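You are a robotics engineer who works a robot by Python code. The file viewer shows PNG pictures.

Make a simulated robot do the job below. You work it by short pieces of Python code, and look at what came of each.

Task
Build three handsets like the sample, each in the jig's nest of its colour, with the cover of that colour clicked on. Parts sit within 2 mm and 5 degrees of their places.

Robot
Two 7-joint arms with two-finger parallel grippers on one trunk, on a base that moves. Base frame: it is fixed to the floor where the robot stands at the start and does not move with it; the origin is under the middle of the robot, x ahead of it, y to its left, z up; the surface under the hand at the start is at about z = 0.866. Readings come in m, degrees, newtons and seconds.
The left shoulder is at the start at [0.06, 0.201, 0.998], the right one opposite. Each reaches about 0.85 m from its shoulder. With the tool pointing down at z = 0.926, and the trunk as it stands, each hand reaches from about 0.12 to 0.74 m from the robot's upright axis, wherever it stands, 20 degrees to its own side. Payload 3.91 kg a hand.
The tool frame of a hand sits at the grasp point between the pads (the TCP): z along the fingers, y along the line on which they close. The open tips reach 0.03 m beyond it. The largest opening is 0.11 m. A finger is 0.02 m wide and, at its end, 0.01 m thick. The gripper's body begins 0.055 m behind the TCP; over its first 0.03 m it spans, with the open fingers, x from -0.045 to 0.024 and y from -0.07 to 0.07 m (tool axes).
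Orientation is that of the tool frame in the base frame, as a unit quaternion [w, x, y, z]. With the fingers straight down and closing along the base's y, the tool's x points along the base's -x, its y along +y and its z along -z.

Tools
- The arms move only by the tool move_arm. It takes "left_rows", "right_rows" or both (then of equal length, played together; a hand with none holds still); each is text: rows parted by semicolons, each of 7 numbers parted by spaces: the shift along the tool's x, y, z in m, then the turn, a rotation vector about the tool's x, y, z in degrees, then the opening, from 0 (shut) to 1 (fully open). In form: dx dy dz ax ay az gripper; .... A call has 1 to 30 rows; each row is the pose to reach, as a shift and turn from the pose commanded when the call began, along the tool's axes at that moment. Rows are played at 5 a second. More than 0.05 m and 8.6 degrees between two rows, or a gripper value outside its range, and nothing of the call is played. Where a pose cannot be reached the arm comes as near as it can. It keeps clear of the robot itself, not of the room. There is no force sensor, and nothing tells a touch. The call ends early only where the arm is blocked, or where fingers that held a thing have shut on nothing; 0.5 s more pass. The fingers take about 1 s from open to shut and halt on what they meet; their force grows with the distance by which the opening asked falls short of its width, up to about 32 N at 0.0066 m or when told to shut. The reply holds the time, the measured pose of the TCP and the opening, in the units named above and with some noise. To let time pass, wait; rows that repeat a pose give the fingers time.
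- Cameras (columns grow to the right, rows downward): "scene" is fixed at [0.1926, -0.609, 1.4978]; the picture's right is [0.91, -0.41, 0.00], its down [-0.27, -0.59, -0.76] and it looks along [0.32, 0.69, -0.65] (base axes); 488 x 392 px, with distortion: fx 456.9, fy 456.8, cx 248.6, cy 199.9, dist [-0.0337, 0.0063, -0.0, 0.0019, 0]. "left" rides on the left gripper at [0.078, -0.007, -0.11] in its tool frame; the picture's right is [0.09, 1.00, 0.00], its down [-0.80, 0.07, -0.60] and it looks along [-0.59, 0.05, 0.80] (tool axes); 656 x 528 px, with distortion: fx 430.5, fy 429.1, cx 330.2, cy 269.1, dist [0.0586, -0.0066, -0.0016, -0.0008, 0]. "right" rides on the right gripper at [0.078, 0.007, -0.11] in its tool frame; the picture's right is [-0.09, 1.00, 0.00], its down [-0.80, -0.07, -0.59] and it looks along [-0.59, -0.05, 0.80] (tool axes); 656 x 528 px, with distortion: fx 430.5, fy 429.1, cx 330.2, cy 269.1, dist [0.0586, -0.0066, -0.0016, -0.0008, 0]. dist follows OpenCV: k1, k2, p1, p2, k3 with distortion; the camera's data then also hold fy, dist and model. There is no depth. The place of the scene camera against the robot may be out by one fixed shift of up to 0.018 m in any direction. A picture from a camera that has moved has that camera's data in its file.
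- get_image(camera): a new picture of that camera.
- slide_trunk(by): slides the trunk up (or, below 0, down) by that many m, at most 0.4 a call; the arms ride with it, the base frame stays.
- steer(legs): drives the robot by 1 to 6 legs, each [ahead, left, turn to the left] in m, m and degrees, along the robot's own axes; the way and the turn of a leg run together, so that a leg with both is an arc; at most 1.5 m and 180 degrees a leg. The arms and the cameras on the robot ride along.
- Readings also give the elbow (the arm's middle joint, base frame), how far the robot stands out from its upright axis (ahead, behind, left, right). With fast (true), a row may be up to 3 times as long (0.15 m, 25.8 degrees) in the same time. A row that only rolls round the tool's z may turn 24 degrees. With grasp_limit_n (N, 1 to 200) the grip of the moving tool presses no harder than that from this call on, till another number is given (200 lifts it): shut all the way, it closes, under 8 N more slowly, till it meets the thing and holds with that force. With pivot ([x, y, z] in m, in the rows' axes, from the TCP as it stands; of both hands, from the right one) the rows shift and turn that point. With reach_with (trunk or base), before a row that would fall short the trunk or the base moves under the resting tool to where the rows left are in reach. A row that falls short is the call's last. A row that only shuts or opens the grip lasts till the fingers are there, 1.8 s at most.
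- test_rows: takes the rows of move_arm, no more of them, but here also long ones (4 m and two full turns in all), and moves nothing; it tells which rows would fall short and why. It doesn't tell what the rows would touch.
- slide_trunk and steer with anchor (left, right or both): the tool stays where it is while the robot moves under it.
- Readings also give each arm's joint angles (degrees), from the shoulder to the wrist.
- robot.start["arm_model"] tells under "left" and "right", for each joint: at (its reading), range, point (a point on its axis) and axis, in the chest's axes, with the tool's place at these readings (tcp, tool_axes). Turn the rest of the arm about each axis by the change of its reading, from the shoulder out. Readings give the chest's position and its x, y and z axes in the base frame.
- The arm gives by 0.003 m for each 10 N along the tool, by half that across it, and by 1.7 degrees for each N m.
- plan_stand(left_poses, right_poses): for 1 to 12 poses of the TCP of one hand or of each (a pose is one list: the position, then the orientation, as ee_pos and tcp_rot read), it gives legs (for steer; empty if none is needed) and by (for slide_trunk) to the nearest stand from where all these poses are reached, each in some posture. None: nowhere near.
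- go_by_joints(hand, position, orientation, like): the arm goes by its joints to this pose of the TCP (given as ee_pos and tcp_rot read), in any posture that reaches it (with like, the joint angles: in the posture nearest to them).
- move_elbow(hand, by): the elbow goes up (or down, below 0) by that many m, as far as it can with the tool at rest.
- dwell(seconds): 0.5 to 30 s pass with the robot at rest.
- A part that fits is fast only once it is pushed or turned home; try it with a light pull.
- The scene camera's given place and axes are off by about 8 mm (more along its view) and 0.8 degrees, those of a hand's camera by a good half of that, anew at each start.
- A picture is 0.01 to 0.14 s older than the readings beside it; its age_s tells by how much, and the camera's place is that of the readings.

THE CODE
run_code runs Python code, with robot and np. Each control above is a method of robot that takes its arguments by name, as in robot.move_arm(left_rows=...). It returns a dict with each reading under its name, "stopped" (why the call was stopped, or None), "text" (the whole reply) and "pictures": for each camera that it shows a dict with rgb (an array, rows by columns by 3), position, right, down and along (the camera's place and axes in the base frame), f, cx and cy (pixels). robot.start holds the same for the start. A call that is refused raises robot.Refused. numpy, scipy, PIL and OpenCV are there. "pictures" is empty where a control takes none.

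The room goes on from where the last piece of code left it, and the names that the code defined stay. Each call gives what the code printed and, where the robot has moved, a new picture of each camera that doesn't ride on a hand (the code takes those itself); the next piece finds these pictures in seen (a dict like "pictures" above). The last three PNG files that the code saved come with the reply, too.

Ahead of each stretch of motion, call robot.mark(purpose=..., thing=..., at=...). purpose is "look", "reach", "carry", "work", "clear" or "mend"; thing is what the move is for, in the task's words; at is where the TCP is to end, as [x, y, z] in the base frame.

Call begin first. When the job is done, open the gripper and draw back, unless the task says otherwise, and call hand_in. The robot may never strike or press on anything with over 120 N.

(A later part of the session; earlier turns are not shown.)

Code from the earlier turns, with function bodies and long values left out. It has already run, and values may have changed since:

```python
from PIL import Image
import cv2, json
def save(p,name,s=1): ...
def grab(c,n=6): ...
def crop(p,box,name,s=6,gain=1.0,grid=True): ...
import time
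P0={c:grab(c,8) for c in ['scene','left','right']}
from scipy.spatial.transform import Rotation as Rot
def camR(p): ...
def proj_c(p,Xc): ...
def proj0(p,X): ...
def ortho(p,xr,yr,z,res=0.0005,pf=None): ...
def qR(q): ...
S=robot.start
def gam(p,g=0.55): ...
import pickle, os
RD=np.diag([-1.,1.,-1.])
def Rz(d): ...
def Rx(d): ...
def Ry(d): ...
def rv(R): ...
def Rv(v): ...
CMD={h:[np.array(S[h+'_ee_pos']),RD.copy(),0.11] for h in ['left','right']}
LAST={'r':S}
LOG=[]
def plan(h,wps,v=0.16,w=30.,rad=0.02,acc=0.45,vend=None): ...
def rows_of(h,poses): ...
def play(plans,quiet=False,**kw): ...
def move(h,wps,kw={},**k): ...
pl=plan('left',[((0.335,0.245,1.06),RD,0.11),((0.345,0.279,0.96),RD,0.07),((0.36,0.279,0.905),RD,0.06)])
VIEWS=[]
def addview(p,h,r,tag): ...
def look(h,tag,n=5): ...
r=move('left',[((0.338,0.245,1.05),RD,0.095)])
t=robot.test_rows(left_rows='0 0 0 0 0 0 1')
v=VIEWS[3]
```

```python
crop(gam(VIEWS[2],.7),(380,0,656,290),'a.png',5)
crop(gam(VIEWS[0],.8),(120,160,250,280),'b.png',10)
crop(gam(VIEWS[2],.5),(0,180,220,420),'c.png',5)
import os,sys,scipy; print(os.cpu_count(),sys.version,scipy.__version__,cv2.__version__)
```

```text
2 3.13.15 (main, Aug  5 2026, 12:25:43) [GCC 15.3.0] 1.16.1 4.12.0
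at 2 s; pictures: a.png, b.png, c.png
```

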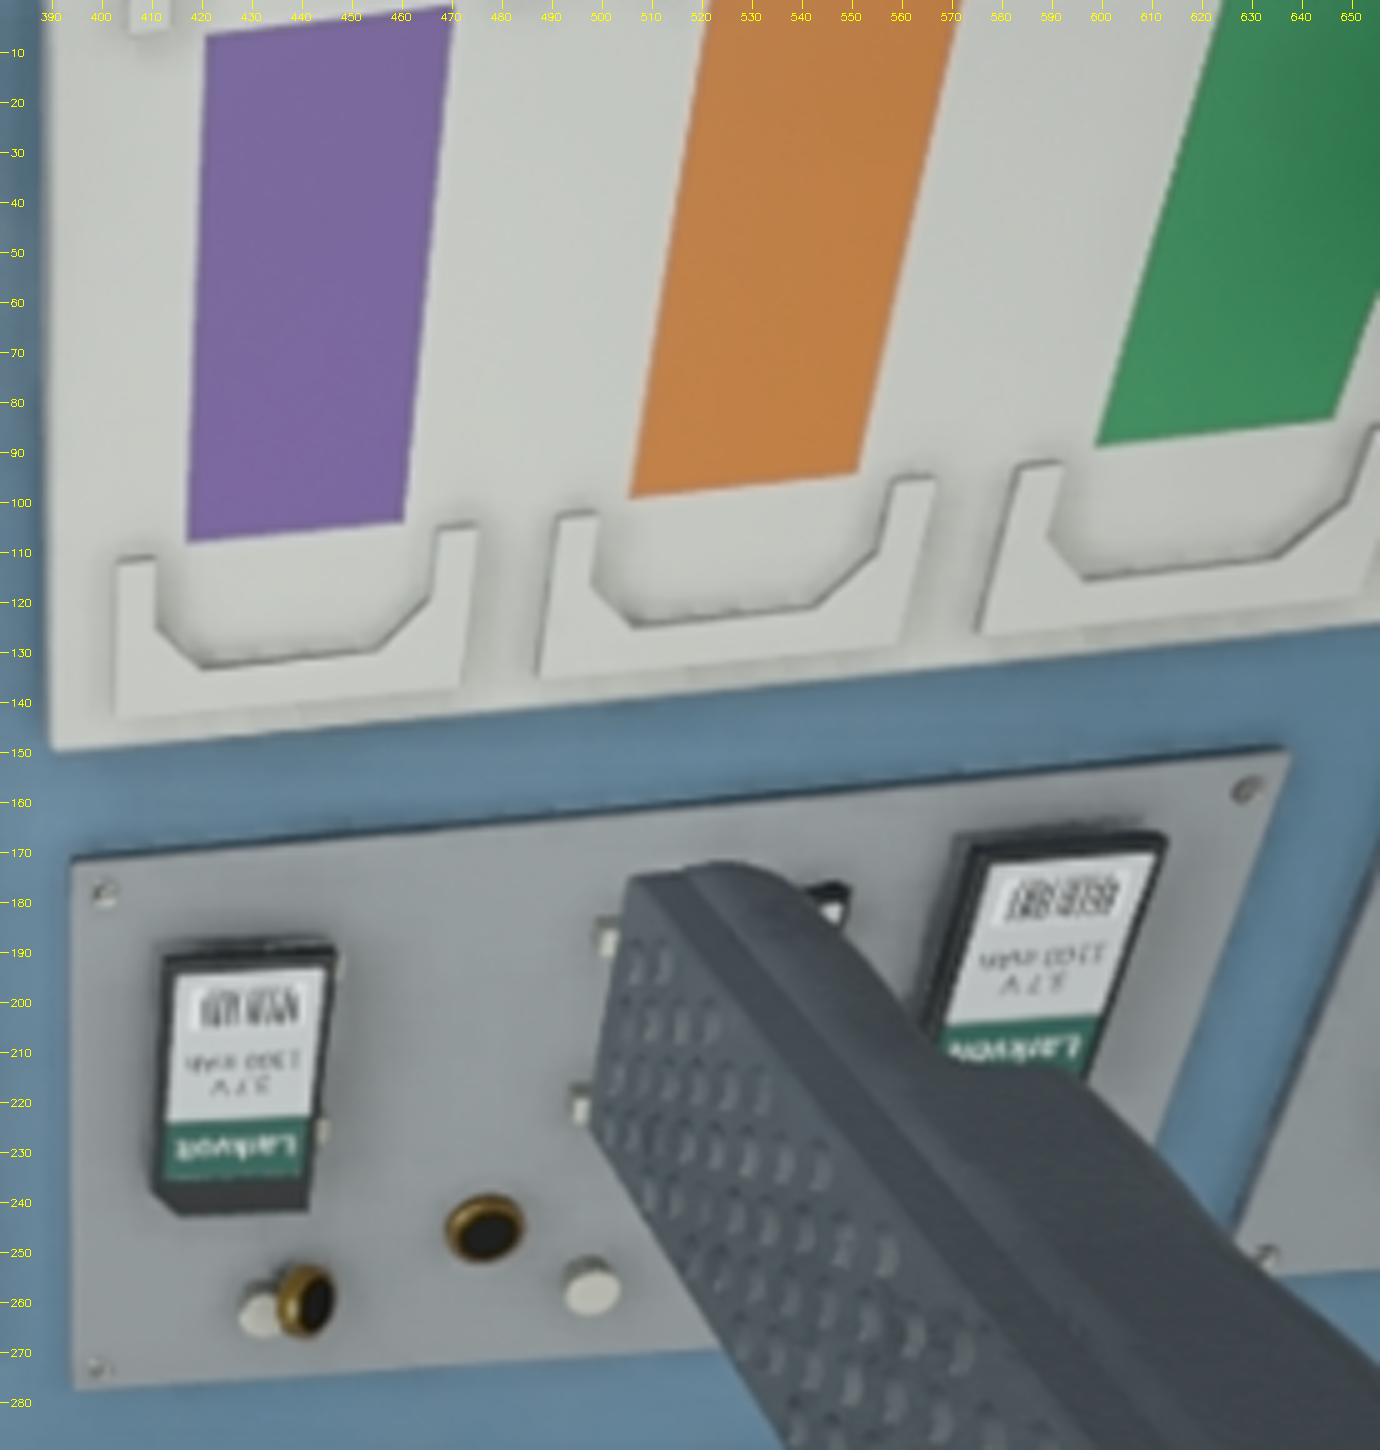

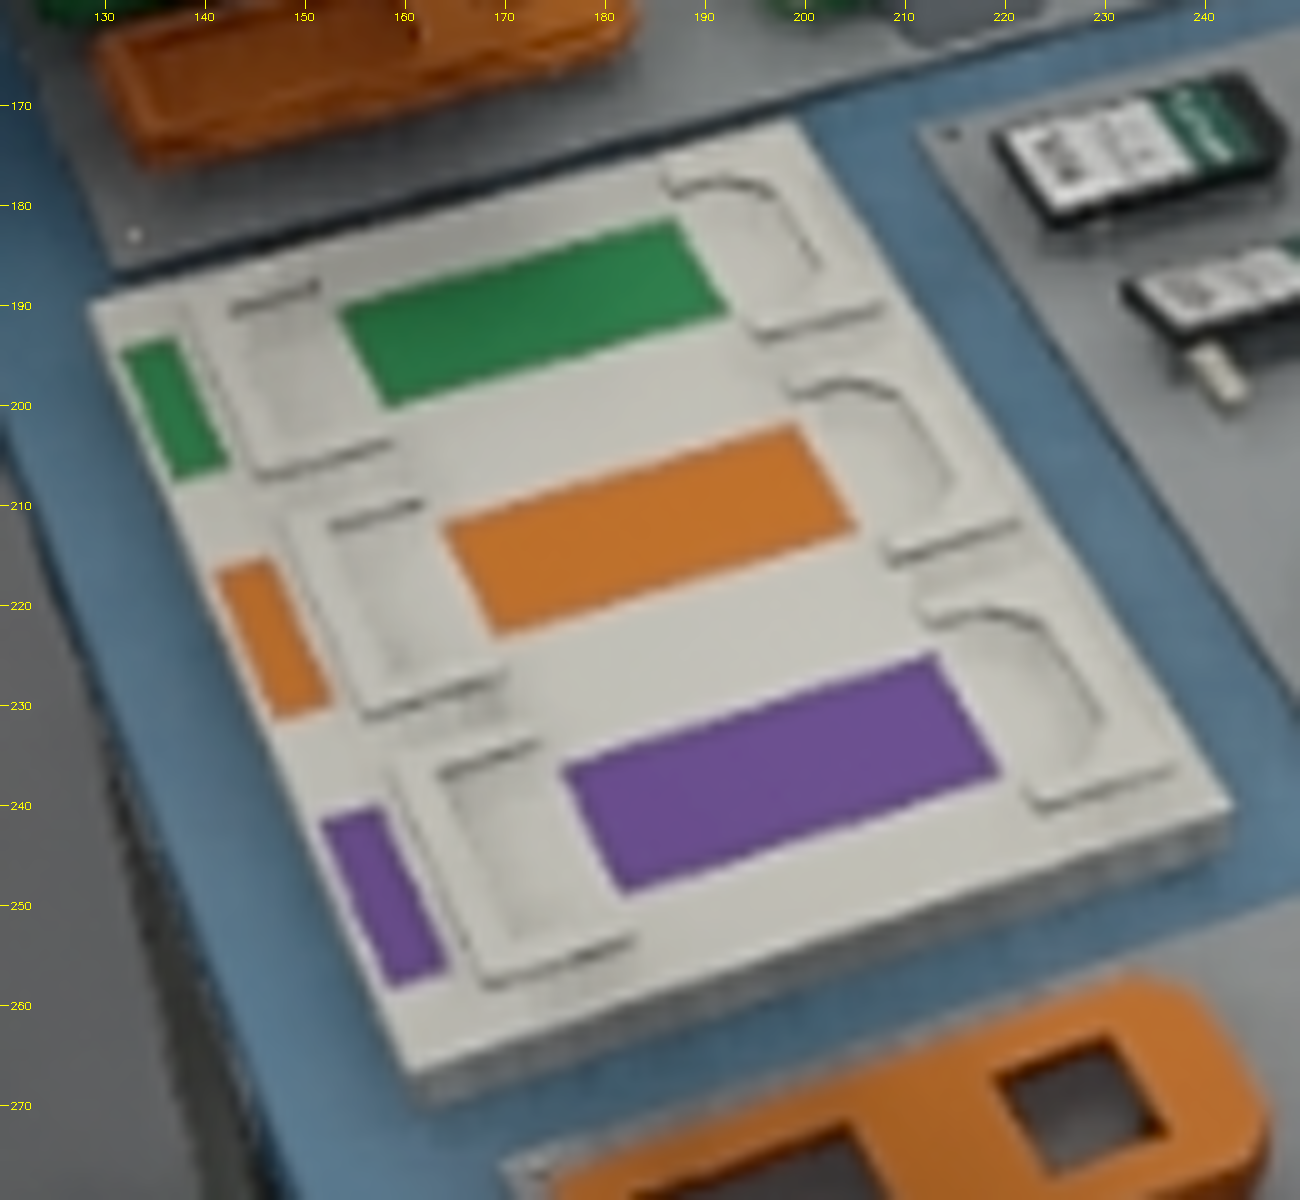

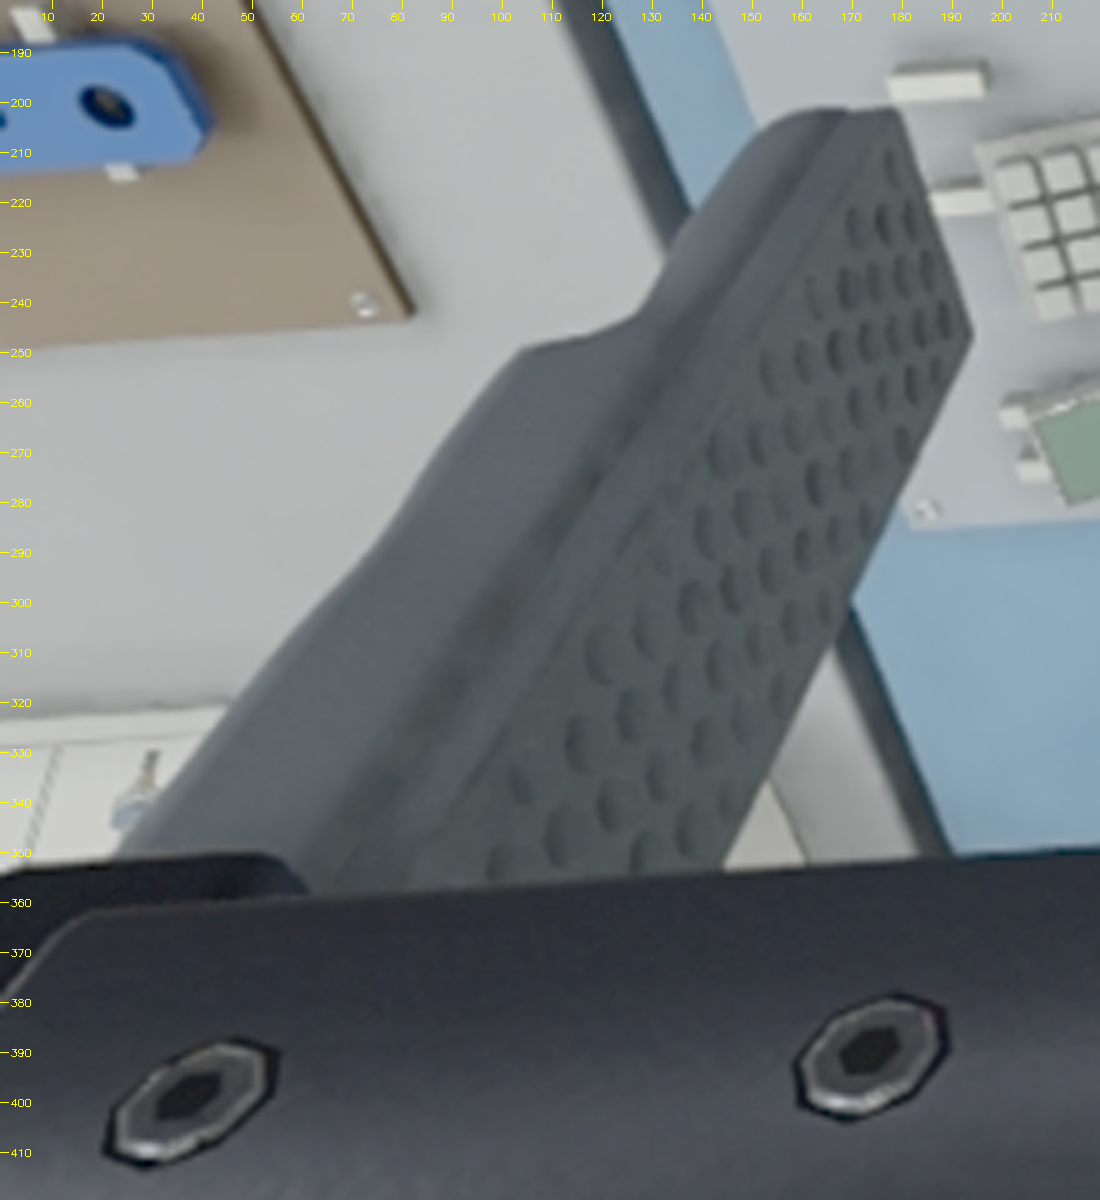

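```python
src=r'''
import numpy as np, cv2, pickle
from scipy import ndimage
class Rec(dict):
    rec=None
    def __getitem__(s,k):
        if s.rec is not None: s.rec.add(k)
        return dict.__getitem__(s,k)
if 'PAR' not in globals():
    PAR=Rec(); PRI={}; OBJ={}; GEO={}; OBS={}; PTS={}; CON={}; MASK={}; SKIP={}
K6=['x','y','z','rx','ry','rz']
def par(n,v,s): PAR[n]=float(v); PRI[n]=(float(v),float(s))
def pars(pre,**kw):
    for k,(v,s) in kw.items(): par(pre+'.'+k,v,s)
def eul(rx,ry,rz):
    a,b,c=np.radians([rx,ry,rz]); ca,sa,cb,sb,cc,sc=np.cos(a),np.sin(a),np.cos(b),np.sin(b),np.cos(c),np.sin(c)
    return np.array([[cc*cb,cc*sb*sa-sc*ca,cc*sb*ca+sc*sa],[sc*cb,sc*sb*sa+cc*ca,sc*sb*ca-cc*sa],[-sb,cb*sa,cb*ca]])
def T6(v):
    T=np.eye(4); T[:3,:3]=eul(*v[3:6]); T[:3,3]=v[:3]; return T
def V6(T):
    R=T[:3,:3]; return np.r_[T[:3,3],np.degrees([np.arctan2(R[2,1],R[2,2]),-np.arcsin(R[2,0]),np.arctan2(R[1,0],R[0,0])])]
def inv(T):
    I=np.eye(4); I[:3,:3]=T[:3,:3].T; I[:3,3]=-T[:3,:3].T@T[:3,3]; return I
def ap(T,X): return np.asarray(X)@T[:3,:3].T+T[:3,3]
def g6(n): return np.array([PAR[n+'.'+k] for k in K6])
def par6(n,v,s):
    for k,a,b in zip(K6,v,s): par(n+'.'+k,a,b)
# hand frame H: origin between the finger tips, axes as the base's when the tool points down; mm
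def H_of(p,R):
    T=np.eye(4); T[:3,:3]=R@RD; T[:3,3]=(np.asarray(p)+R@[0,0,0.03])*1e3; return T
def tool_of(H):
    R=H[:3,:3]@RD; return H[:3,3]/1e3-R@[0,0,0.03],R
def Tgiven(v):
    T=np.eye(4); T[:3,:3]=camR(v); T[:3,3]=v['position']*1e3; return T
def nominal(h):
    s=1 if h=='left' else -1
    al=np.array([-0.5918,0.053*s,0.8043]); al/=np.linalg.norm(al)
    ri=np.cross(al,[0,0,1.]); ri/=np.linalg.norm(ri); dn=np.cross(al,ri)
    T=np.eye(4); T[:3,:3]=RD@np.array([ri,dn,al]).T; T[:3,3]=RD@(np.array([77.8,-7.*s,-109.8])-[0,0,30]); return T
MN={h:nominal(h) for h in ['left','right']}
def corr(T,d):
    O=T.copy(); O[:3,:3]=eul(*d[3:])@T[:3,:3]; O[:3,3]=T[:3,3]+d[:3]; return O
def initview(v,sp=0.7,sr=0.15):
    v['Tg']=Tgiven(v); v['fl']=v['rgb'].astype(np.float32)
    if v['hand']!='scene':
        v['H0']=v['Tg']@inv(MN[v['hand']]); par6('v%d'%v['id'],[0]*6,[sp]*3+[sr]*3)
def Hv(v): return corr(v['H0'],g6('v%d'%v['id']))
def mount(h): return corr(MN[h],g6('m'+h))
def Tcam(v):
    if v['hand']=='scene': return corr(v['Tg'],g6('mscene'))
    return Hv(v)@mount(v['hand'])
def Tobj(n,v=None):
    o=OBJ[n]; T=T6(g6(n)) if not o.get('fixed') else np.eye(4); p=o['parent']
    if p is None: return T
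    if p in('left','right'): return Hv(v)@T
    return Tobj(p,v)@T
def root(n):
    p=OBJ[n]['parent']
    return p if p in (None,'left','right') else root(p)
def obj(n,typ,pose,sig,parent=None,v0=0,v1=10**6):
    OBJ[n]=dict(type=typ,parent=parent,v0=v0,v1=v1,fixed=pose is None)
    if pose is not None: par6(n,pose,sig)
def alive(v):
    return [n for n,o in OBJ.items() if o['v0']<=v['id']<=o['v1'] and root(n) in (None,v['hand'])]
def proj(v,X): return proj_c(v,ap(inv(Tcam(v)),np.atleast_2d(X)))
def ray(v,uv):
    K=np.array([[v['f'],0,v['cx']],[0,v['fy'],v['cy']],[0,0,1]])
    n=cv2.undistortPoints(np.array(uv,float).reshape(-1,1,2),K,np.array(v['dist'])).reshape(-1,2)
    T=Tcam(v); return T[:3,3],np.c_[n,np.ones(len(n))]@T[:3,:3].T
def back(v,uv,z,T=np.eye(4),ax=2):
    c,d=ray(v,uv); I=inv(T); c=ap(I,c); d=d@I[:3,:3].T
    return c+d*((z-c[ax])/d[:,ax])[:,None]
class G:
    def __init__(s): s.n=[]; s.A=[]; s.B=[]; s.w=[]; s.pr=[]; s.pt={}
    def seg(s,n,a,b,w=1): s.n.append(n); s.A.append(a); s.B.append(b); s.w.append(w)
    def poly(s,n,P,z,w=1,closed=True,one=False):
        m=len(P)
        for i in range(m if closed else m-1):
            a=P[i]; b=P[(i+1)%m]; s.seg(n if one else n+str(i),(a[0],a[1],z),(b[0],b[1],z),w[i] if hasattr(w,'__len__') else w)
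    def prism(s,P,z0,z1,holes=()): s.pr.append((P,holes,z0,z1))
    def done(s): s.A=np.array(s.A,float).reshape(-1,3); s.B=np.array(s.B,float).reshape(-1,3); s.w=np.array(s.w,float); return s
def rect(x0,x1,y0,y1): return [(x0,y0),(x1,y0),(x1,y1),(x0,y1)]   # edges: 0 right(-y) 1 far 2 left 3 near
def circ(x,y,r,n=24): return [(x+r*np.cos(a),y+r*np.sin(a)) for a in np.arange(n)*2*np.pi/n]
_gc={}
def geo(n,v):
    t=OBJ[n]['type']; key=(t,(v['w'],v['id']) if t=='fing' else 0)
    c=_gc.get(key)
    if c is not None and c[3] is GEO[t] and tuple(PAR[k] for k in c[0])==c[1]: return c[2]
    old=PAR.rec; PAR.rec=set(); g=G(); GEO[t](g,lambda k:PAR[t+'.'+k],v); g.done(); ks=sorted(PAR.rec); PAR.rec=old
    _gc[key]=(ks,tuple(PAR[k] for k in ks),g,GEO[t]); return g
def inpoly(P,x,y):
    P=np.asarray(P); r=np.zeros(x.shape,bool)
    for i in range(len(P)):
        a=P[i]; b=P[i-1]
        if a[1]!=b[1]: r^=((a[1]>y)!=(b[1]>y))&(x<(b[0]-a[0])*(y-a[1])/(b[1]-a[1])+a[0])
    return r
def hidden(v,X,names=None,eps=0.25):
    C=Tcam(v)[:3,3]; hid=np.zeros(len(X),bool)
    for n in (names or alive(v)):
        g=geo(n,v)
        if not g.pr: continue
        I=inv(Tobj(n,v)); x=ap(I,X); d=ap(I,C)-x; L=np.linalg.norm(d,axis=1); d=d/L[:,None]; d[np.abs(d)<1e-9]=1e-9
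        for P,holes,z0,z1 in g.pr:
            Pa=np.asarray(P); lo=np.r_[Pa.min(0),z0]; hi=np.r_[Pa.max(0),z1]
            a=(lo-x)/d; b=(hi-x)/d; t0=np.maximum(np.minimum(a,b).max(1),eps); t1=np.minimum(np.maximum(a,b).min(1),L)
            i=np.where((t1>t0)&~hid)[0]
            if not len(i): continue
            t=t0[i,None]+(t1-t0)[i,None]*np.linspace(.02,.98,7)
            px=x[i,0,None]+d[i,0,None]*t; py=x[i,1,None]+d[i,1,None]*t
            m=inpoly(P,px,py)
            for Hh in holes: m&=~inpoly(Hh,px,py)
            hid[i]|=m.any(1)
    return hid
def samples(v,step=3.):
    """visible edge samples of all things in a view"""
    Ic=inv(Tcam(v)); h,w=v['rgb'].shape[:2]; rows=[]; al=alive(v); vis=[]
    for oi,n in enumerate(al):
        g=geo(n,v); To=Tobj(n,v); T=Ic@To
        if not len(g.A): continue
        A=ap(T,g.A); B=ap(T,g.B); L=np.linalg.norm(A/np.maximum(A[:,2:],20)-B/np.maximum(B[:,2:],20),axis=1)*v['f']
        k=np.clip(np.round(L/step).astype(int),1,400); e=np.repeat(np.arange(len(k)),k)
        t=(np.arange(len(e))-np.repeat(np.cumsum(k)-k,k)+.5)/k[e]
        X=A[e]+(B-A)[e]*t[:,None]; ok=(X[:,2]>15)&(np.abs(X[:,0])<X[:,2]*.9)&(np.abs(X[:,1])<X[:,2]*.75)
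        if not ok.any(): continue
        e,t,X=e[ok],t[ok],X[ok]; D=(B-A)[e]; D/=np.linalg.norm(D,axis=1)[:,None]+1e-9
        uv=proj_c(v,X); tg=proj_c(v,X+D*.1)-uv; tg/=np.linalg.norm(tg,axis=1)[:,None]+1e-12
        ok=(uv[:,0]>3)&(uv[:,0]<w-4)&(uv[:,1]>3)&(uv[:,1]<h-4)
        if ok.any(): vis.append(n); rows.append(np.c_[np.full(len(e),oi),e,t,uv,tg,X,g.w[e]][ok])
    Sx=np.vstack(rows); hid=hidden(v,ap(inv(Ic),Sx[:,7:10]),vis)
    return al,Sx[~hid]
from scipy.spatial import cKDTree
def measure(v,names=None,r=3.,thr=2.5,near=2.6,step=3.):
    al,Sx=samples(v,step); tree=cKDTree(Sx[:,3:5]); out={}
    for n in (names or al):
        if n not in al: continue
        OBS.pop((v['id'],n),None)
        oi=al.index(n); g=geo(n,v); s=Sx[(Sx[:,0]==oi)&(Sx[:,10]>0)]
        sk=SKIP.get((v['id'],n),[])+SKIP.get(n,[])
        if sk: s=s[[not any(g.n[int(e)].startswith(k) for k in sk) for e in s[:,1]]]
        for b in MASK.get(v['id'],[]): s=s[~((s[:,3]>b[0])&(s[:,3]<b[2])&(s[:,4]>b[1])&(s[:,4]<b[3]))]
        if not len(s): continue
        nr=np.c_[-s[:,6],s[:,5]]; lo=np.full(len(s),-r); hi=np.full(len(s),r); keep=np.ones(len(s),bool)
        for i,js in enumerate(tree.query_ball_point(s[:,3:5],2*r+2)):
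            q=Sx[js]; d=q[:,3:5]-s[i,3:5]; dn=d@nr[i]; dt=d@s[i,5:7]
            oth=np.array([(a!=oi) or g.n[int(b)]!=g.n[int(s[i,1])] for a,b in q[:,:2]])&(np.abs(dt)<step*.62)&(q[:,10]>=0)
            if not oth.any(): continue
            dn=dn[oth]
            if (np.abs(dn)<near).any(): keep[i]=False; continue
            if (dn>0).any(): hi[i]=min(r,dn[dn>0].min()/2)
            if (dn<0).any(): lo[i]=max(-r,dn[dn<0].max()/2)
        s,nr,lo,hi=s[keep],nr[keep],lo[keep],hi[keep]
        if not len(s): continue
        o=np.arange(-r-2.5,r+2.51,.25); pr=0
        for a in(-1,0,1):
            U=(s[:,None,3:5]+a*s[:,None,5:7]+o[None,:,None]*nr[:,None,:]).astype(np.float32)
            pr=pr+cv2.remap(v['fl'],U[...,0],U[...,1],cv2.INTER_CUBIC,borderMode=cv2.BORDER_REPLICATE)/3
        gr=np.linalg.norm(ndimage.gaussian_filter1d(pr,2.2,axis=1,order=1,mode='nearest'),axis=2)*4
        pk=np.zeros_like(gr); pk[:,1:-1]=np.where((gr[:,1:-1]>=gr[:,:-2])&(gr[:,1:-1]>gr[:,2:]),gr[:,1:-1],0)
        pk*=(o[None]>=lo[:,None])&(o[None]<=hi[:,None])
        j=np.argmax(pk*np.exp(-.5*(o/(r*1.0))**2),1); I=np.arange(len(s)); st=pk[I,j]; j=np.clip(j,1,len(o)-2)
        a,b,c=gr[I,j-1],gr[I,j],gr[I,j+1]; off=o[j]+.25*np.clip(.5*(a-c)/np.minimum(a-2*b+c,-1e-6),-.5,.5)
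        ok=st>thr
        if ok.sum()<2: continue
        s,nr,off,st=s[ok],nr[ok],off[ok],st[ok]; e=s[:,1].astype(int)
        nm=np.array([g.n[i] for i in e]); _,ii,cnt=np.unique(nm,return_inverse=True,return_counts=True)
        sig=np.hypot(.22,2.5/st)/s[:,10]
        OBS[(v['id'],n)]=dict(e=e,t=s[:,2],uv=s[:,3:5]+nr*off[:,None],nr=nr,sig=sig,w=1/np.sqrt(np.maximum(1.5,cnt[ii]/(2+cnt[ii]/12))),nm=nm,st=st)
def res_edge(key):
    v=VIEWS[key[0]]; n=key[1]; o=OBS[key]; g=geo(n,v)
    X=g.A[o['e']]+(g.B-g.A)[o['e']]*o['t'][:,None]
    return ((proj_c(v,ap(inv(Tcam(v))@Tobj(n,v),X))-o['uv'])*o['nr']).sum(1)
def gpt(n,v,k):
    g=geo(n,v)
    return np.array(g.pt[k],float) if k in g.pt else g.A[g.n.index(k)]
def res_pt(key):
    v=VIEWS[key[0]]; n=key[1]; o=PTS[key]
    X=np.array([gpt(n,v,k) for k in o]); return (proj_c(v,ap(inv(Tcam(v))@Tobj(n,v),X))-np.array(list(o.values()))).ravel()
def solve(free,views=None,it=4,pts=0.7,edges=True,rob=1.5,show=False,objs=None):
    fr=[k for k in PAR if PRI[k][1]>0 and (free(k) if callable(free) else any(k==f or k.startswith(f+'.') for f in free))]
    ix={k:i for i,k in enumerate(fr)}; bl=[]
    sel=lambda k:(views is None or k[0] in views) and (objs is None or k[1] in objs)
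    if edges:
        for k,o in OBS.items():
            if sel(k): bl.append((lambda k=k,o=o:res_edge(k)/o['sig'],o['w'],rob))
    if pts:
        for k in PTS:
            if sel(k): bl.append((lambda k=k:res_pt(k)/pts,1.,1e6 if not edges else 3))
    for k,f in CON.items(): bl.append((lambda f=f:np.atleast_1d(f()),1.,1e6))
    B=[]
    for f,w,c in bl:
        PAR.rec=set(); f(); d=[k for k in PAR.rec if k in ix]; PAR.rec=None
        if d: B.append((f,w,c,d))
    pm=np.array([PRI[k][0] for k in fr]); ps=np.array([PRI[k][1] for k in fr])
    for _ in range(it):
        x=np.array([PAR[k] for k in fr]); lin=[]
        for f,w,c,d in B:
            r=f(); J=np.zeros((len(r),len(d)))
            for j,k in enumerate(d):
                a=PAR[k]; PAR[k]=a+1e-3; J[:,j]=(f()-r)/1e-3; PAR[k]=a
            lin.append((r,J,w,c,np.array([ix[k] for k in d])))
        dx=np.zeros(len(fr))
        for q in range(6):
            A=np.diag(1/ps**2); b=(pm-x)/ps**2
            for r,J,w,c,I in lin:
                cc=c*(3 if q==0 else 1); W=w**2/(1+((r+J@dx[I])/cc)**2)
                A[np.ix_(I,I)]+=J.T@(J*W[:,None]); b[I]-=J.T@(W*r)
            dx=np.linalg.solve(A,b)
        for k,a in zip(fr,x+dx): PAR[k]=float(a)
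        if np.abs(dx).max()<0.15: break
    sd=np.sqrt(np.diag(np.linalg.inv(A))); SD.update(zip(fr,sd))
if 'SD' not in globals(): SD={}
def pp(*pre):
    for p in pre: print(p+':',' '.join('%s=%.2f(%.2f)'%(k[len(p)+1:],PAR[k],SD.get(k,0)) for k in PAR if k.startswith(p+'.')))
def rep(vid,n):
    if (vid,n) not in OBS: print(vid,n,'none'); return
    o=OBS[(vid,n)]; r=res_edge((vid,n))
    print(vid,n,' '.join('%s:%d/%.2f'%(k,(o['nm']==k).sum(),np.median(r[o['nm']==k])) for k in dict.fromkeys(o['nm'])))
def rms(vid): print('view',vid,' '.join('%s:%d/%.2f'%(k[1],len(OBS[k]['e']),1.48*np.median(np.abs(res_edge(k)))) for k in OBS if k[0]==vid))
def draw(v,name,box=None,s=None,g=0.7,around=None,m=12,obs=True):
    h,w=v['rgb'].shape[:2]
    if around:
        uv=np.vstack([proj(v,ap(Tobj(n,v),geo(n,v).A)) for n in around]); box=np.r_[uv.min(0)-m,uv.max(0)+m]
    if box is None: box=(0,0,w,h if v['hand']=='scene' else 370)
    x0,y0,x1,y1=[int(a) for a in np.clip(box,0,[w,h,w,h])]
    s=s or int(np.clip(min(1400/(x1-x0),1100/(y1-y0)),2,12))
    crop(gam(v,g),(x0,y0,x1,y1),name,s); a=np.array(Image.open(name))
    al,Sx=samples(v,3.)
    for q in Sx:
        p0=(q[3:5]-q[5:7]*.7-[x0,y0]+.5)*s-.5; p1=(q[3:5]+q[5:7]*.7-[x0,y0]+.5)*s-.5
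        cv2.line(a,tuple(np.round(p0*16).astype(int)),tuple(np.round(p1*16).astype(int)),(0,255,255) if q[10]>0 else (255,255,0),1,cv2.LINE_AA,4)
    if obs:
      for k,o in OBS.items():
        if k[0]==v['id']:
            for u in o['uv']: cv2.circle(a,tuple(np.round(((u-[x0,y0]+.5)*s-.5)*16).astype(int)),16,(255,0,0),-1,cv2.LINE_AA,4)
    Image.fromarray(a).save(name)
def plane(v,T,xr,yr,z,name,res=0.1,g=0.7,st=5):
    xs=np.arange(xr[1],xr[0],-res); ys=np.arange(yr[1],yr[0],-res); Y,X=np.meshgrid(ys,xs)
    uv=proj(v,ap(T,np.c_[X.ravel(),Y.ravel(),np.full(X.size,z)])).astype(np.float32)
    a=cv2.remap(gam(v,g)['rgb'],uv[:,0].reshape(X.shape),uv[:,1].reshape(X.shape),cv2.INTER_CUBIC)
    for x in np.arange(np.ceil(xr[0]/st)*st,xr[1],st):
        r=int(round((xr[1]-x)/res)); cv2.putText(a,'%d'%x,(2,r+4),0,.4,(255,255,0),1)
        for y in np.arange(np.ceil(yr[0]/st)*st,yr[1],st): cv2.circle(a,(int(round((yr[1]-y)/res)),r),1,(0,255,255),-1)
    for y in np.arange(np.ceil(yr[0]/st)*st,yr[1],st):
        c=int(round((yr[1]-y)/res)); cv2.putText(a,'%d'%y,(c-10,12),0,.4,(255,255,0),1)
    if name: Image.fromarray(a).save(name)
    return a
'''
open('fw.py','w').write(src); exec(src)
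for v in VIEWS: initview(v)
for h in ['left','right']: par6('m'+h,[0]*6,[4]*3+[.6]*3)
par6('mscene',[0]*6,[12]*3+[1]*3)
def g_fing(g,P,v):
    w=v['w']*500+P('dw')+PAR.get('v%d.dw'%v['id'],0)*0+(PAR['v%d.dw'%v['id']] if 'v%d.dw'%v['id'] in PAR else 0); a=P('a')
    for s,n in((-1,'R'),(1,'L')):
        g.seg('tip'+n,(-a+1.5,s*w,0),(a-1.5,s*w,0)); g.seg('far'+n,(a,s*w,2),(a+P('tap'),s*w,50))
        g.seg('end'+n,(-a,s*(w+.8),0),(-a,s*(w+3),0)); g.seg('near'+n,(-a,s*w,2),(-a-P('tap'),s*w,50),0)
        g.pt['n'+n]=(-a,s*w,0); g.pt['f'+n]=(a,s*w,0)
        g.prism(rect(-a,a,s*w,s*(w+4)),0,90); g.prism(rect(-a-1.5,a+1,s*(w+3.5),s*(w+11.5)),-.5,90); g.prism(rect(-a-1.5,a+1,s*(w+3.5),s*(w+18)),20,90)
    g.prism(rect(-26,45,-90,90),83,130)
GEO['fing']=g_fing; pars('fing',a=(10,.4),dw=(0,.15),tap=(0,.3))
for h in ['left','right']: obj('f'+h,'fing',None,None,h)
def g_jig(g,P,v):
    L,W,t,c,e,hz=P('L'),P('W'),P('t'),P('c'),P('e'),P('h')
    for i,n in((-1,'P'),(0,'O'),(1,'G')):
        y=i*P('p'); 
        g.poly('r'+n,rect(-P('a'),P('a'),y-P('b'),y+P('b')),0); g.poly('s'+n,rect(P('s0'),P('s1'),y-P('sb'),y+P('sb')),0)
        x=P('ox')
        F=[(x+e,y-W-t),(x+L+t,y-W-t),(x+L+t,y+W+t),(x+e,y+W+t),(x+e,y+W),(x+L-c,y+W),(x+L,y+W-c),(x+L,y-W+c),(x+L-c,y-W),(x+e,y-W)]
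        N=[(x-e,y-W-t),(x-L-t,y-W-t),(x-L-t,y+W+t),(x-e,y+W+t),(x-e,y+W),(x-L,y+W),(x-L,y-W),(x-e,y-W)]
        for k,Q in(('F',F),('N',N)): g.poly('b'+k+n,Q,hz,JW[0]); g.poly('u'+k+n,Q,0,JW[0]*.7); g.prism(Q,0,hz)
    R=rect(P('x0'),P('x1'),-P('y'),P('y')); g.poly('pl',R,0,.6); g.poly('plb',R,-12,0); g.prism(R,-12,0)
JW=[0]
GEO['jigm']=g_jig
pars('jigm',p=(80,3),a=(39,3),b=(19.5,2),s0=(-86,4),s1=(-74,4),sb=(24.5,2),L=(60,3),W=(25.5,2),t=(7,2),c=(9,2),e=(40,3),h=(2.5,1.5),x0=(-89,5),x1=(75,5),y=(123,5),ox=(0,1))
obj('jig','jigm',[365,90,876,0,0,0],[20,20,20,.02,.02,2])
def g_pts(g,P,v):
    for k in SCR: g.pt[k]=(P(k+'x'),P(k+'y'),P('z'))
SCR=dict(mNR=(478,-25),mNL=(478,198),mFR=(605,-25),mFL=(605,198),lFR=(595,238),lNR=(295,238),rFL=(595,-62),rFR=(595,-285))
for k,(x,y) in SCR.items(): par('scrm.%sx'%k,x,20); par('scrm.%sy'%k,y,20)
par('scrm.z',868,10); GEO['scrm']=g_pts; obj('scr','scrm',None,None)
PTS[(1,'jig')]=dict(rG1=(235.8,98.3),rG2=(285.3,103.3),rO1=(132.8,86.8),rO2=(184.3,92.3),rP1=(23.3,73.8),rP2=(78.3,79.8),pl2=(312.5,150.7))
PTS[(3,'jig')]=dict(rG0=(172.3,80),rG3=(237.7,87.5),rG2=(241.7,202),rO0=(34,63.3),rO3=(104,71.7),rO1=(71.3,186),pl2=(275,246.7),sG1=(154.3,11.7),sG2=(244,23.3))
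PTS[(2,'jig')]=dict(rP0=(420.7,6.7),rP1=(416.9,108.3),rP2=(460.3,103.8),rO1=(505.3,99.3),rO2=(551.3,93.9),rG1=(598.5,89),rG2=(646.3,83.1),pl1=(389.7,149.7))
PTS[(0,'jig')]=dict(rP0=(182,249),rP1=(219.7,236.8),rP2=(213,224.7),rP3=(175.5,236),rO0=(169.3,223.3),rO1=(205.3,212.4),rO2=(199.3,201.6),rO3=(163.5,211.8),rG0=(158.3,200.4),rG1=(192.4,190.7),rG2=(187.1,181.1),rG3=(153.4,190.3),pl0=(160.5,267),pl1=(243,240),pl2=(199,171.3),pl3=(128.3,189.8),sP0=(158.6,258.5),sP1=(164.4,256.7),sP2=(157.7,239.8),sP3=(151.6,241.5))
PTS[(1,'scr')]=dict(mNR=(41.3,158),mNL=(297.7,182.7),mFL=(292,287.3),lFR=(328.3,283.8))
PTS[(3,'scr')]=dict(mNL=(261.3,274.8),lNR=(326.1,34))
PTS[(2,'scr')]=dict(mNR=(400.5,178.2),mNL=(628.7,157.5),mFR=(399,273.2),rFL=(367.5,269.2),rFR=(185,281.5),lFR=(632.7,251))
PTS[(0,'scr')]=dict(mNR=(255.8,233.5),mNL=(214.7,172.9),mFR=(309.8,216.4),mFL=(262.4,160.3),lFR=(251.6,153),lNR=(133,183),rFL=(315.8,229.1),rFR=(385.2,312.7))
PTS[(1,'fleft')]=dict(nR=(159.6,159.7),fR=(167,210),nL=(481,189),fL=(466,235))
PTS[(3,'fleft')]=dict(nR=(182.7,161.8),fR=(188.3,211.5),nL=(460.7,186.8),fL=(446.8,234))
PTS[(2,'fright')]=dict(nR=(179.5,201),fR=(194.5,246.7),nL=(505.5,174.8),fL=(497.3,225))
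solve(lambda k:True,edges=False,it=8)
pp('mleft','mright','mscene','jig','jigm','fing','scrm','v1','v2','v3')
for k in PTS: print(k,np.round(res_pt(k),1))
```

```text
mleft: x=6.65(0.79) y=3.87(0.78) z=-0.83(0.60) rx=-0.28(0.23) ry=0.22(0.31) rz=0.30(0.14)
mright: x=4.17(0.73) y=-3.95(0.65) z=-5.10(0.59) rx=-0.13(0.19) ry=0.45(0.28) rz=0.09(0.14)
mscene: x=3.99(4.28) y=-3.21(4.02) z=4.06(4.84) rx=0.27(0.24) ry=-0.42(0.26) rz=-0.32(0.20)
jig: x=377.97(1.28) y=90.36(0.67) z=873.17(1.92) rx=-0.00(0.02) ry=-0.00(0.02) rz=0.12(0.14)
jigm: p=79.67(0.32) a=39.45(0.26) b=19.70(0.14) s0=-86.34(1.12) s1=-74.28(0.49) sb=24.80(0.29) L=60.00(3.00) W=25.50(2.00) t=7.00(2.00) c=9.00(2.00) e=40.00(3.00) h=2.50(1.50) x0=-89.17(1.15) x1=76.63(0.59) y=124.23(0.62) ox=0.00(1.00)
fing: a=9.51(0.08) dw=0.09(0.15) tap=0.00(0.30)
scrm: mNRx=489.29(1.85) mNRy=-21.88(1.04) mNLx=489.02(1.83) mNLy=202.68(0.99) mFRx=613.70(2.74) mFRy=-22.40(1.27) mFLx=613.97(2.74) mFLy=202.77(1.38) lFRx=604.66(2.54) lFRy=242.24(1.42) lNRx=305.15(1.09) lNRy=241.87(0.94) rFLx=604.63(2.70) rFLy=-60.46(1.33) rFRx=604.62(2.94) rFRy=-285.27(2.33) z=865.53(2.20)
v1: x=0.07(0.60) y=-0.22(0.59) z=-0.25(0.63) rx=-0.02(0.13) ry=0.03(0.13) rz=0.01(0.12)
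v2: x=-0.24(0.65) y=0.08(0.68) z=-0.06(0.66) rx=0.04(0.14) ry=0.03(0.15) rz=-0.04(0.13)
v3: x=0.05(0.59) y=0.12(0.59) z=0.31(0.62) rx=-0.05(0.13) ry=-0.00(0.14) rz=0.07(0.12)
(1, 'jig') [-0.1 -0.2 -0.3  0.  -0.1 -0.2  0.   0.2  0.3 -0.3  0.1  0.4  0.1  0.2]
(3, 'jig') [ 0.2  0.1 -0.  -0.   0.3 -0.2 -0.2  0.  -0.3  0.3 -0.2  0.   0.3  0.1  0.1  0.1 -0.1 -0.2]
(2, 'jig') [-0.1 -0.1 -0.  -0.3 -0.1 -0.1  0.2 -0.3 -0.5  0.2 -0.1 -0.1 -0.1  0.4  0.3 -0.1]
(0, 'jig') [-0.2  0.3  0.5  0.4 -0.2 -0.  -0.1  0.1 -0.1  0.1  0.4  0.3 -0.2  0.   0.1 -0.  -0.2  0.1  0.4  0.2 -0.1 -0.1 -0.3 -0.2 -0.2 -0.7 -0.3 -0.3 -0.4 -0.2 -0.1
 -0.2  0.2  0.1  0.6 -0.1 -0.2 -0.2 -0.1 -0. ]
(1, 'scr') [-0.1  0.1 -0.3  0.1 -0.  -0.1  0.1 -0.4]
(3, 'scr') [-0.1 -0.   0.1  0. ]
(2, 'scr') [ 0.1 -0.1  0.4  0.1  0.1 -0.1 -0.   0.1 -0.1  0.  -0.   0.1]
(0, 'scr') [ 0.2  0.1 -0.1 -0.   0.1  0.1  0.  -0.1  0.5 -0.2  0.1  0.5 -0.1  0.1 -0.1 -0.1]
(1, 'fleft') [-0.3 -0.3  0.1 -0.2  0.8 -0.   0.1  0.3]
(3, 'fleft') [ 0.  -0.   0.4  0.3 -0.5  0.4 -0.7 -0.3]
(2, 'fright') [-0.1 -0.1  0.3  0.3  0.   0.1 -0.2 -0.2]
at 2 s; pictures: none, as the robot has not moved
```

```python
for k in list(PTS):
    if k[1]=='jig': del PTS[k]
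def chamf(L,W,c,n=0):
    if n: return [(-L+n,-W),(L-c,-W),(L,-W+c),(L,W-c),(L-c,W),(-L+n,W),(-L,W-n),(-L,-W+n)]
    return [(-L,-W),(L-c,-W),(L,-W+c),(L,W-c),(L-c,W),(-L,W)]
t0=time.time()
for i in range(2):
    for v in VIEWS: measure(v,r=2.)
    solve(lambda k:True)
print(time.time()-t0)
pp('mleft','mright','mscene','jig','jigm','fing','v1','v2','v3'); print(PAR['scrm.z'])
for i in range(4): rms(i)
rep(3,'jig'); rep(3,'fleft'); rep(1,'fleft'); rep(2,'fright')
plane(VIEWS[3],np.eye(4),(290,435),(245,380),882,'a.png',0.125)
plane(VIEWS[3],Tobj('jig'),(-80,80),(-40,125),2.5,'b.png',0.14)
draw(VIEWS[3],'c.png',(0,0,520,300))
```

```text
0.2505204677581787
mleft: x=6.01(0.39) y=4.14(0.26) z=-0.07(0.40) rx=-0.29(0.07) ry=0.10(0.15) rz=0.22(0.05)
mright: x=3.71(0.41) y=-3.73(0.28) z=-4.52(0.39) rx=-0.15(0.08) ry=0.37(0.17) rz=0.04(0.06)
mscene: x=2.01(2.93) y=-2.29(2.51) z=4.50(3.23) rx=0.29(0.14) ry=-0.49(0.21) rz=-0.47(0.13)
jig: x=378.07(0.77) y=90.44(0.45) z=874.36(1.23) rx=-0.00(0.02) ry=0.00(0.02) rz=0.01(0.09)
jigm: p=79.65(0.22) a=39.63(0.13) b=19.75(0.06) s0=-86.00(4.00) s1=-74.23(0.25) sb=24.78(0.10) L=60.00(3.00) W=25.50(2.00) t=7.00(2.00) c=9.00(2.00) e=40.00(3.00) h=2.50(1.50) x0=-89.00(5.00) x1=76.90(0.26) y=124.05(0.37) ox=0.00(1.00)
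fing: a=9.59(0.04) dw=0.28(0.13) tap=0.05(0.15)
v1: x=0.13(0.54) y=-0.06(0.50) z=-0.39(0.52) rx=-0.06(0.10) ry=-0.01(0.12) rz=0.07(0.09)
v2: x=-0.51(0.58) y=0.06(0.66) z=0.08(0.55) rx=0.09(0.10) ry=0.02(0.13) rz=-0.10(0.10)
v3: x=0.26(0.52) y=-0.03(0.52) z=0.30(0.52) rx=0.03(0.10) ry=0.02(0.12) rz=0.15(0.09)
866.6216558783134
view 0 jig:157/0.12
view 1 fleft:83/0.19 jig:311/0.10
view 2 fright:95/0.08 jig:288/0.08
view 3 fleft:76/0.32 jig:294/0.08
3 jig rP1:1/-0.18 rP2:5/0.03 rO0:40/0.02 rO1:6/-0.14 rO2:33/-0.01 rO3:21/-0.05 sO1:3/0.01 rG0:24/-0.04 rG1:16/-0.02 rG2:37/0.04 rG3:19/-0.01 sG0:3/-0.01 sG1:28/-0.02 sG2:6/-0.02 pl1:45/0.11 pl2:7/-0.11
3 fleft tipR:13/-0.23 farR:20/-0.27 endR:2/0.14 tipL:14/0.03 farL:25/0.08 endL:2/0.13
1 fleft tipR:14/0.18 farR:26/0.11 endR:2/-0.13 tipL:14/-0.32 farL:25/-0.04 endL:2/0.07
2 fright tipR:14/0.01 farR:31/-0.03 endR:2/0.00 tipL:14/-0.05 farL:32/0.01 endL:2/0.02
at 2 s; pictures: a.png, b.png, c.png
```

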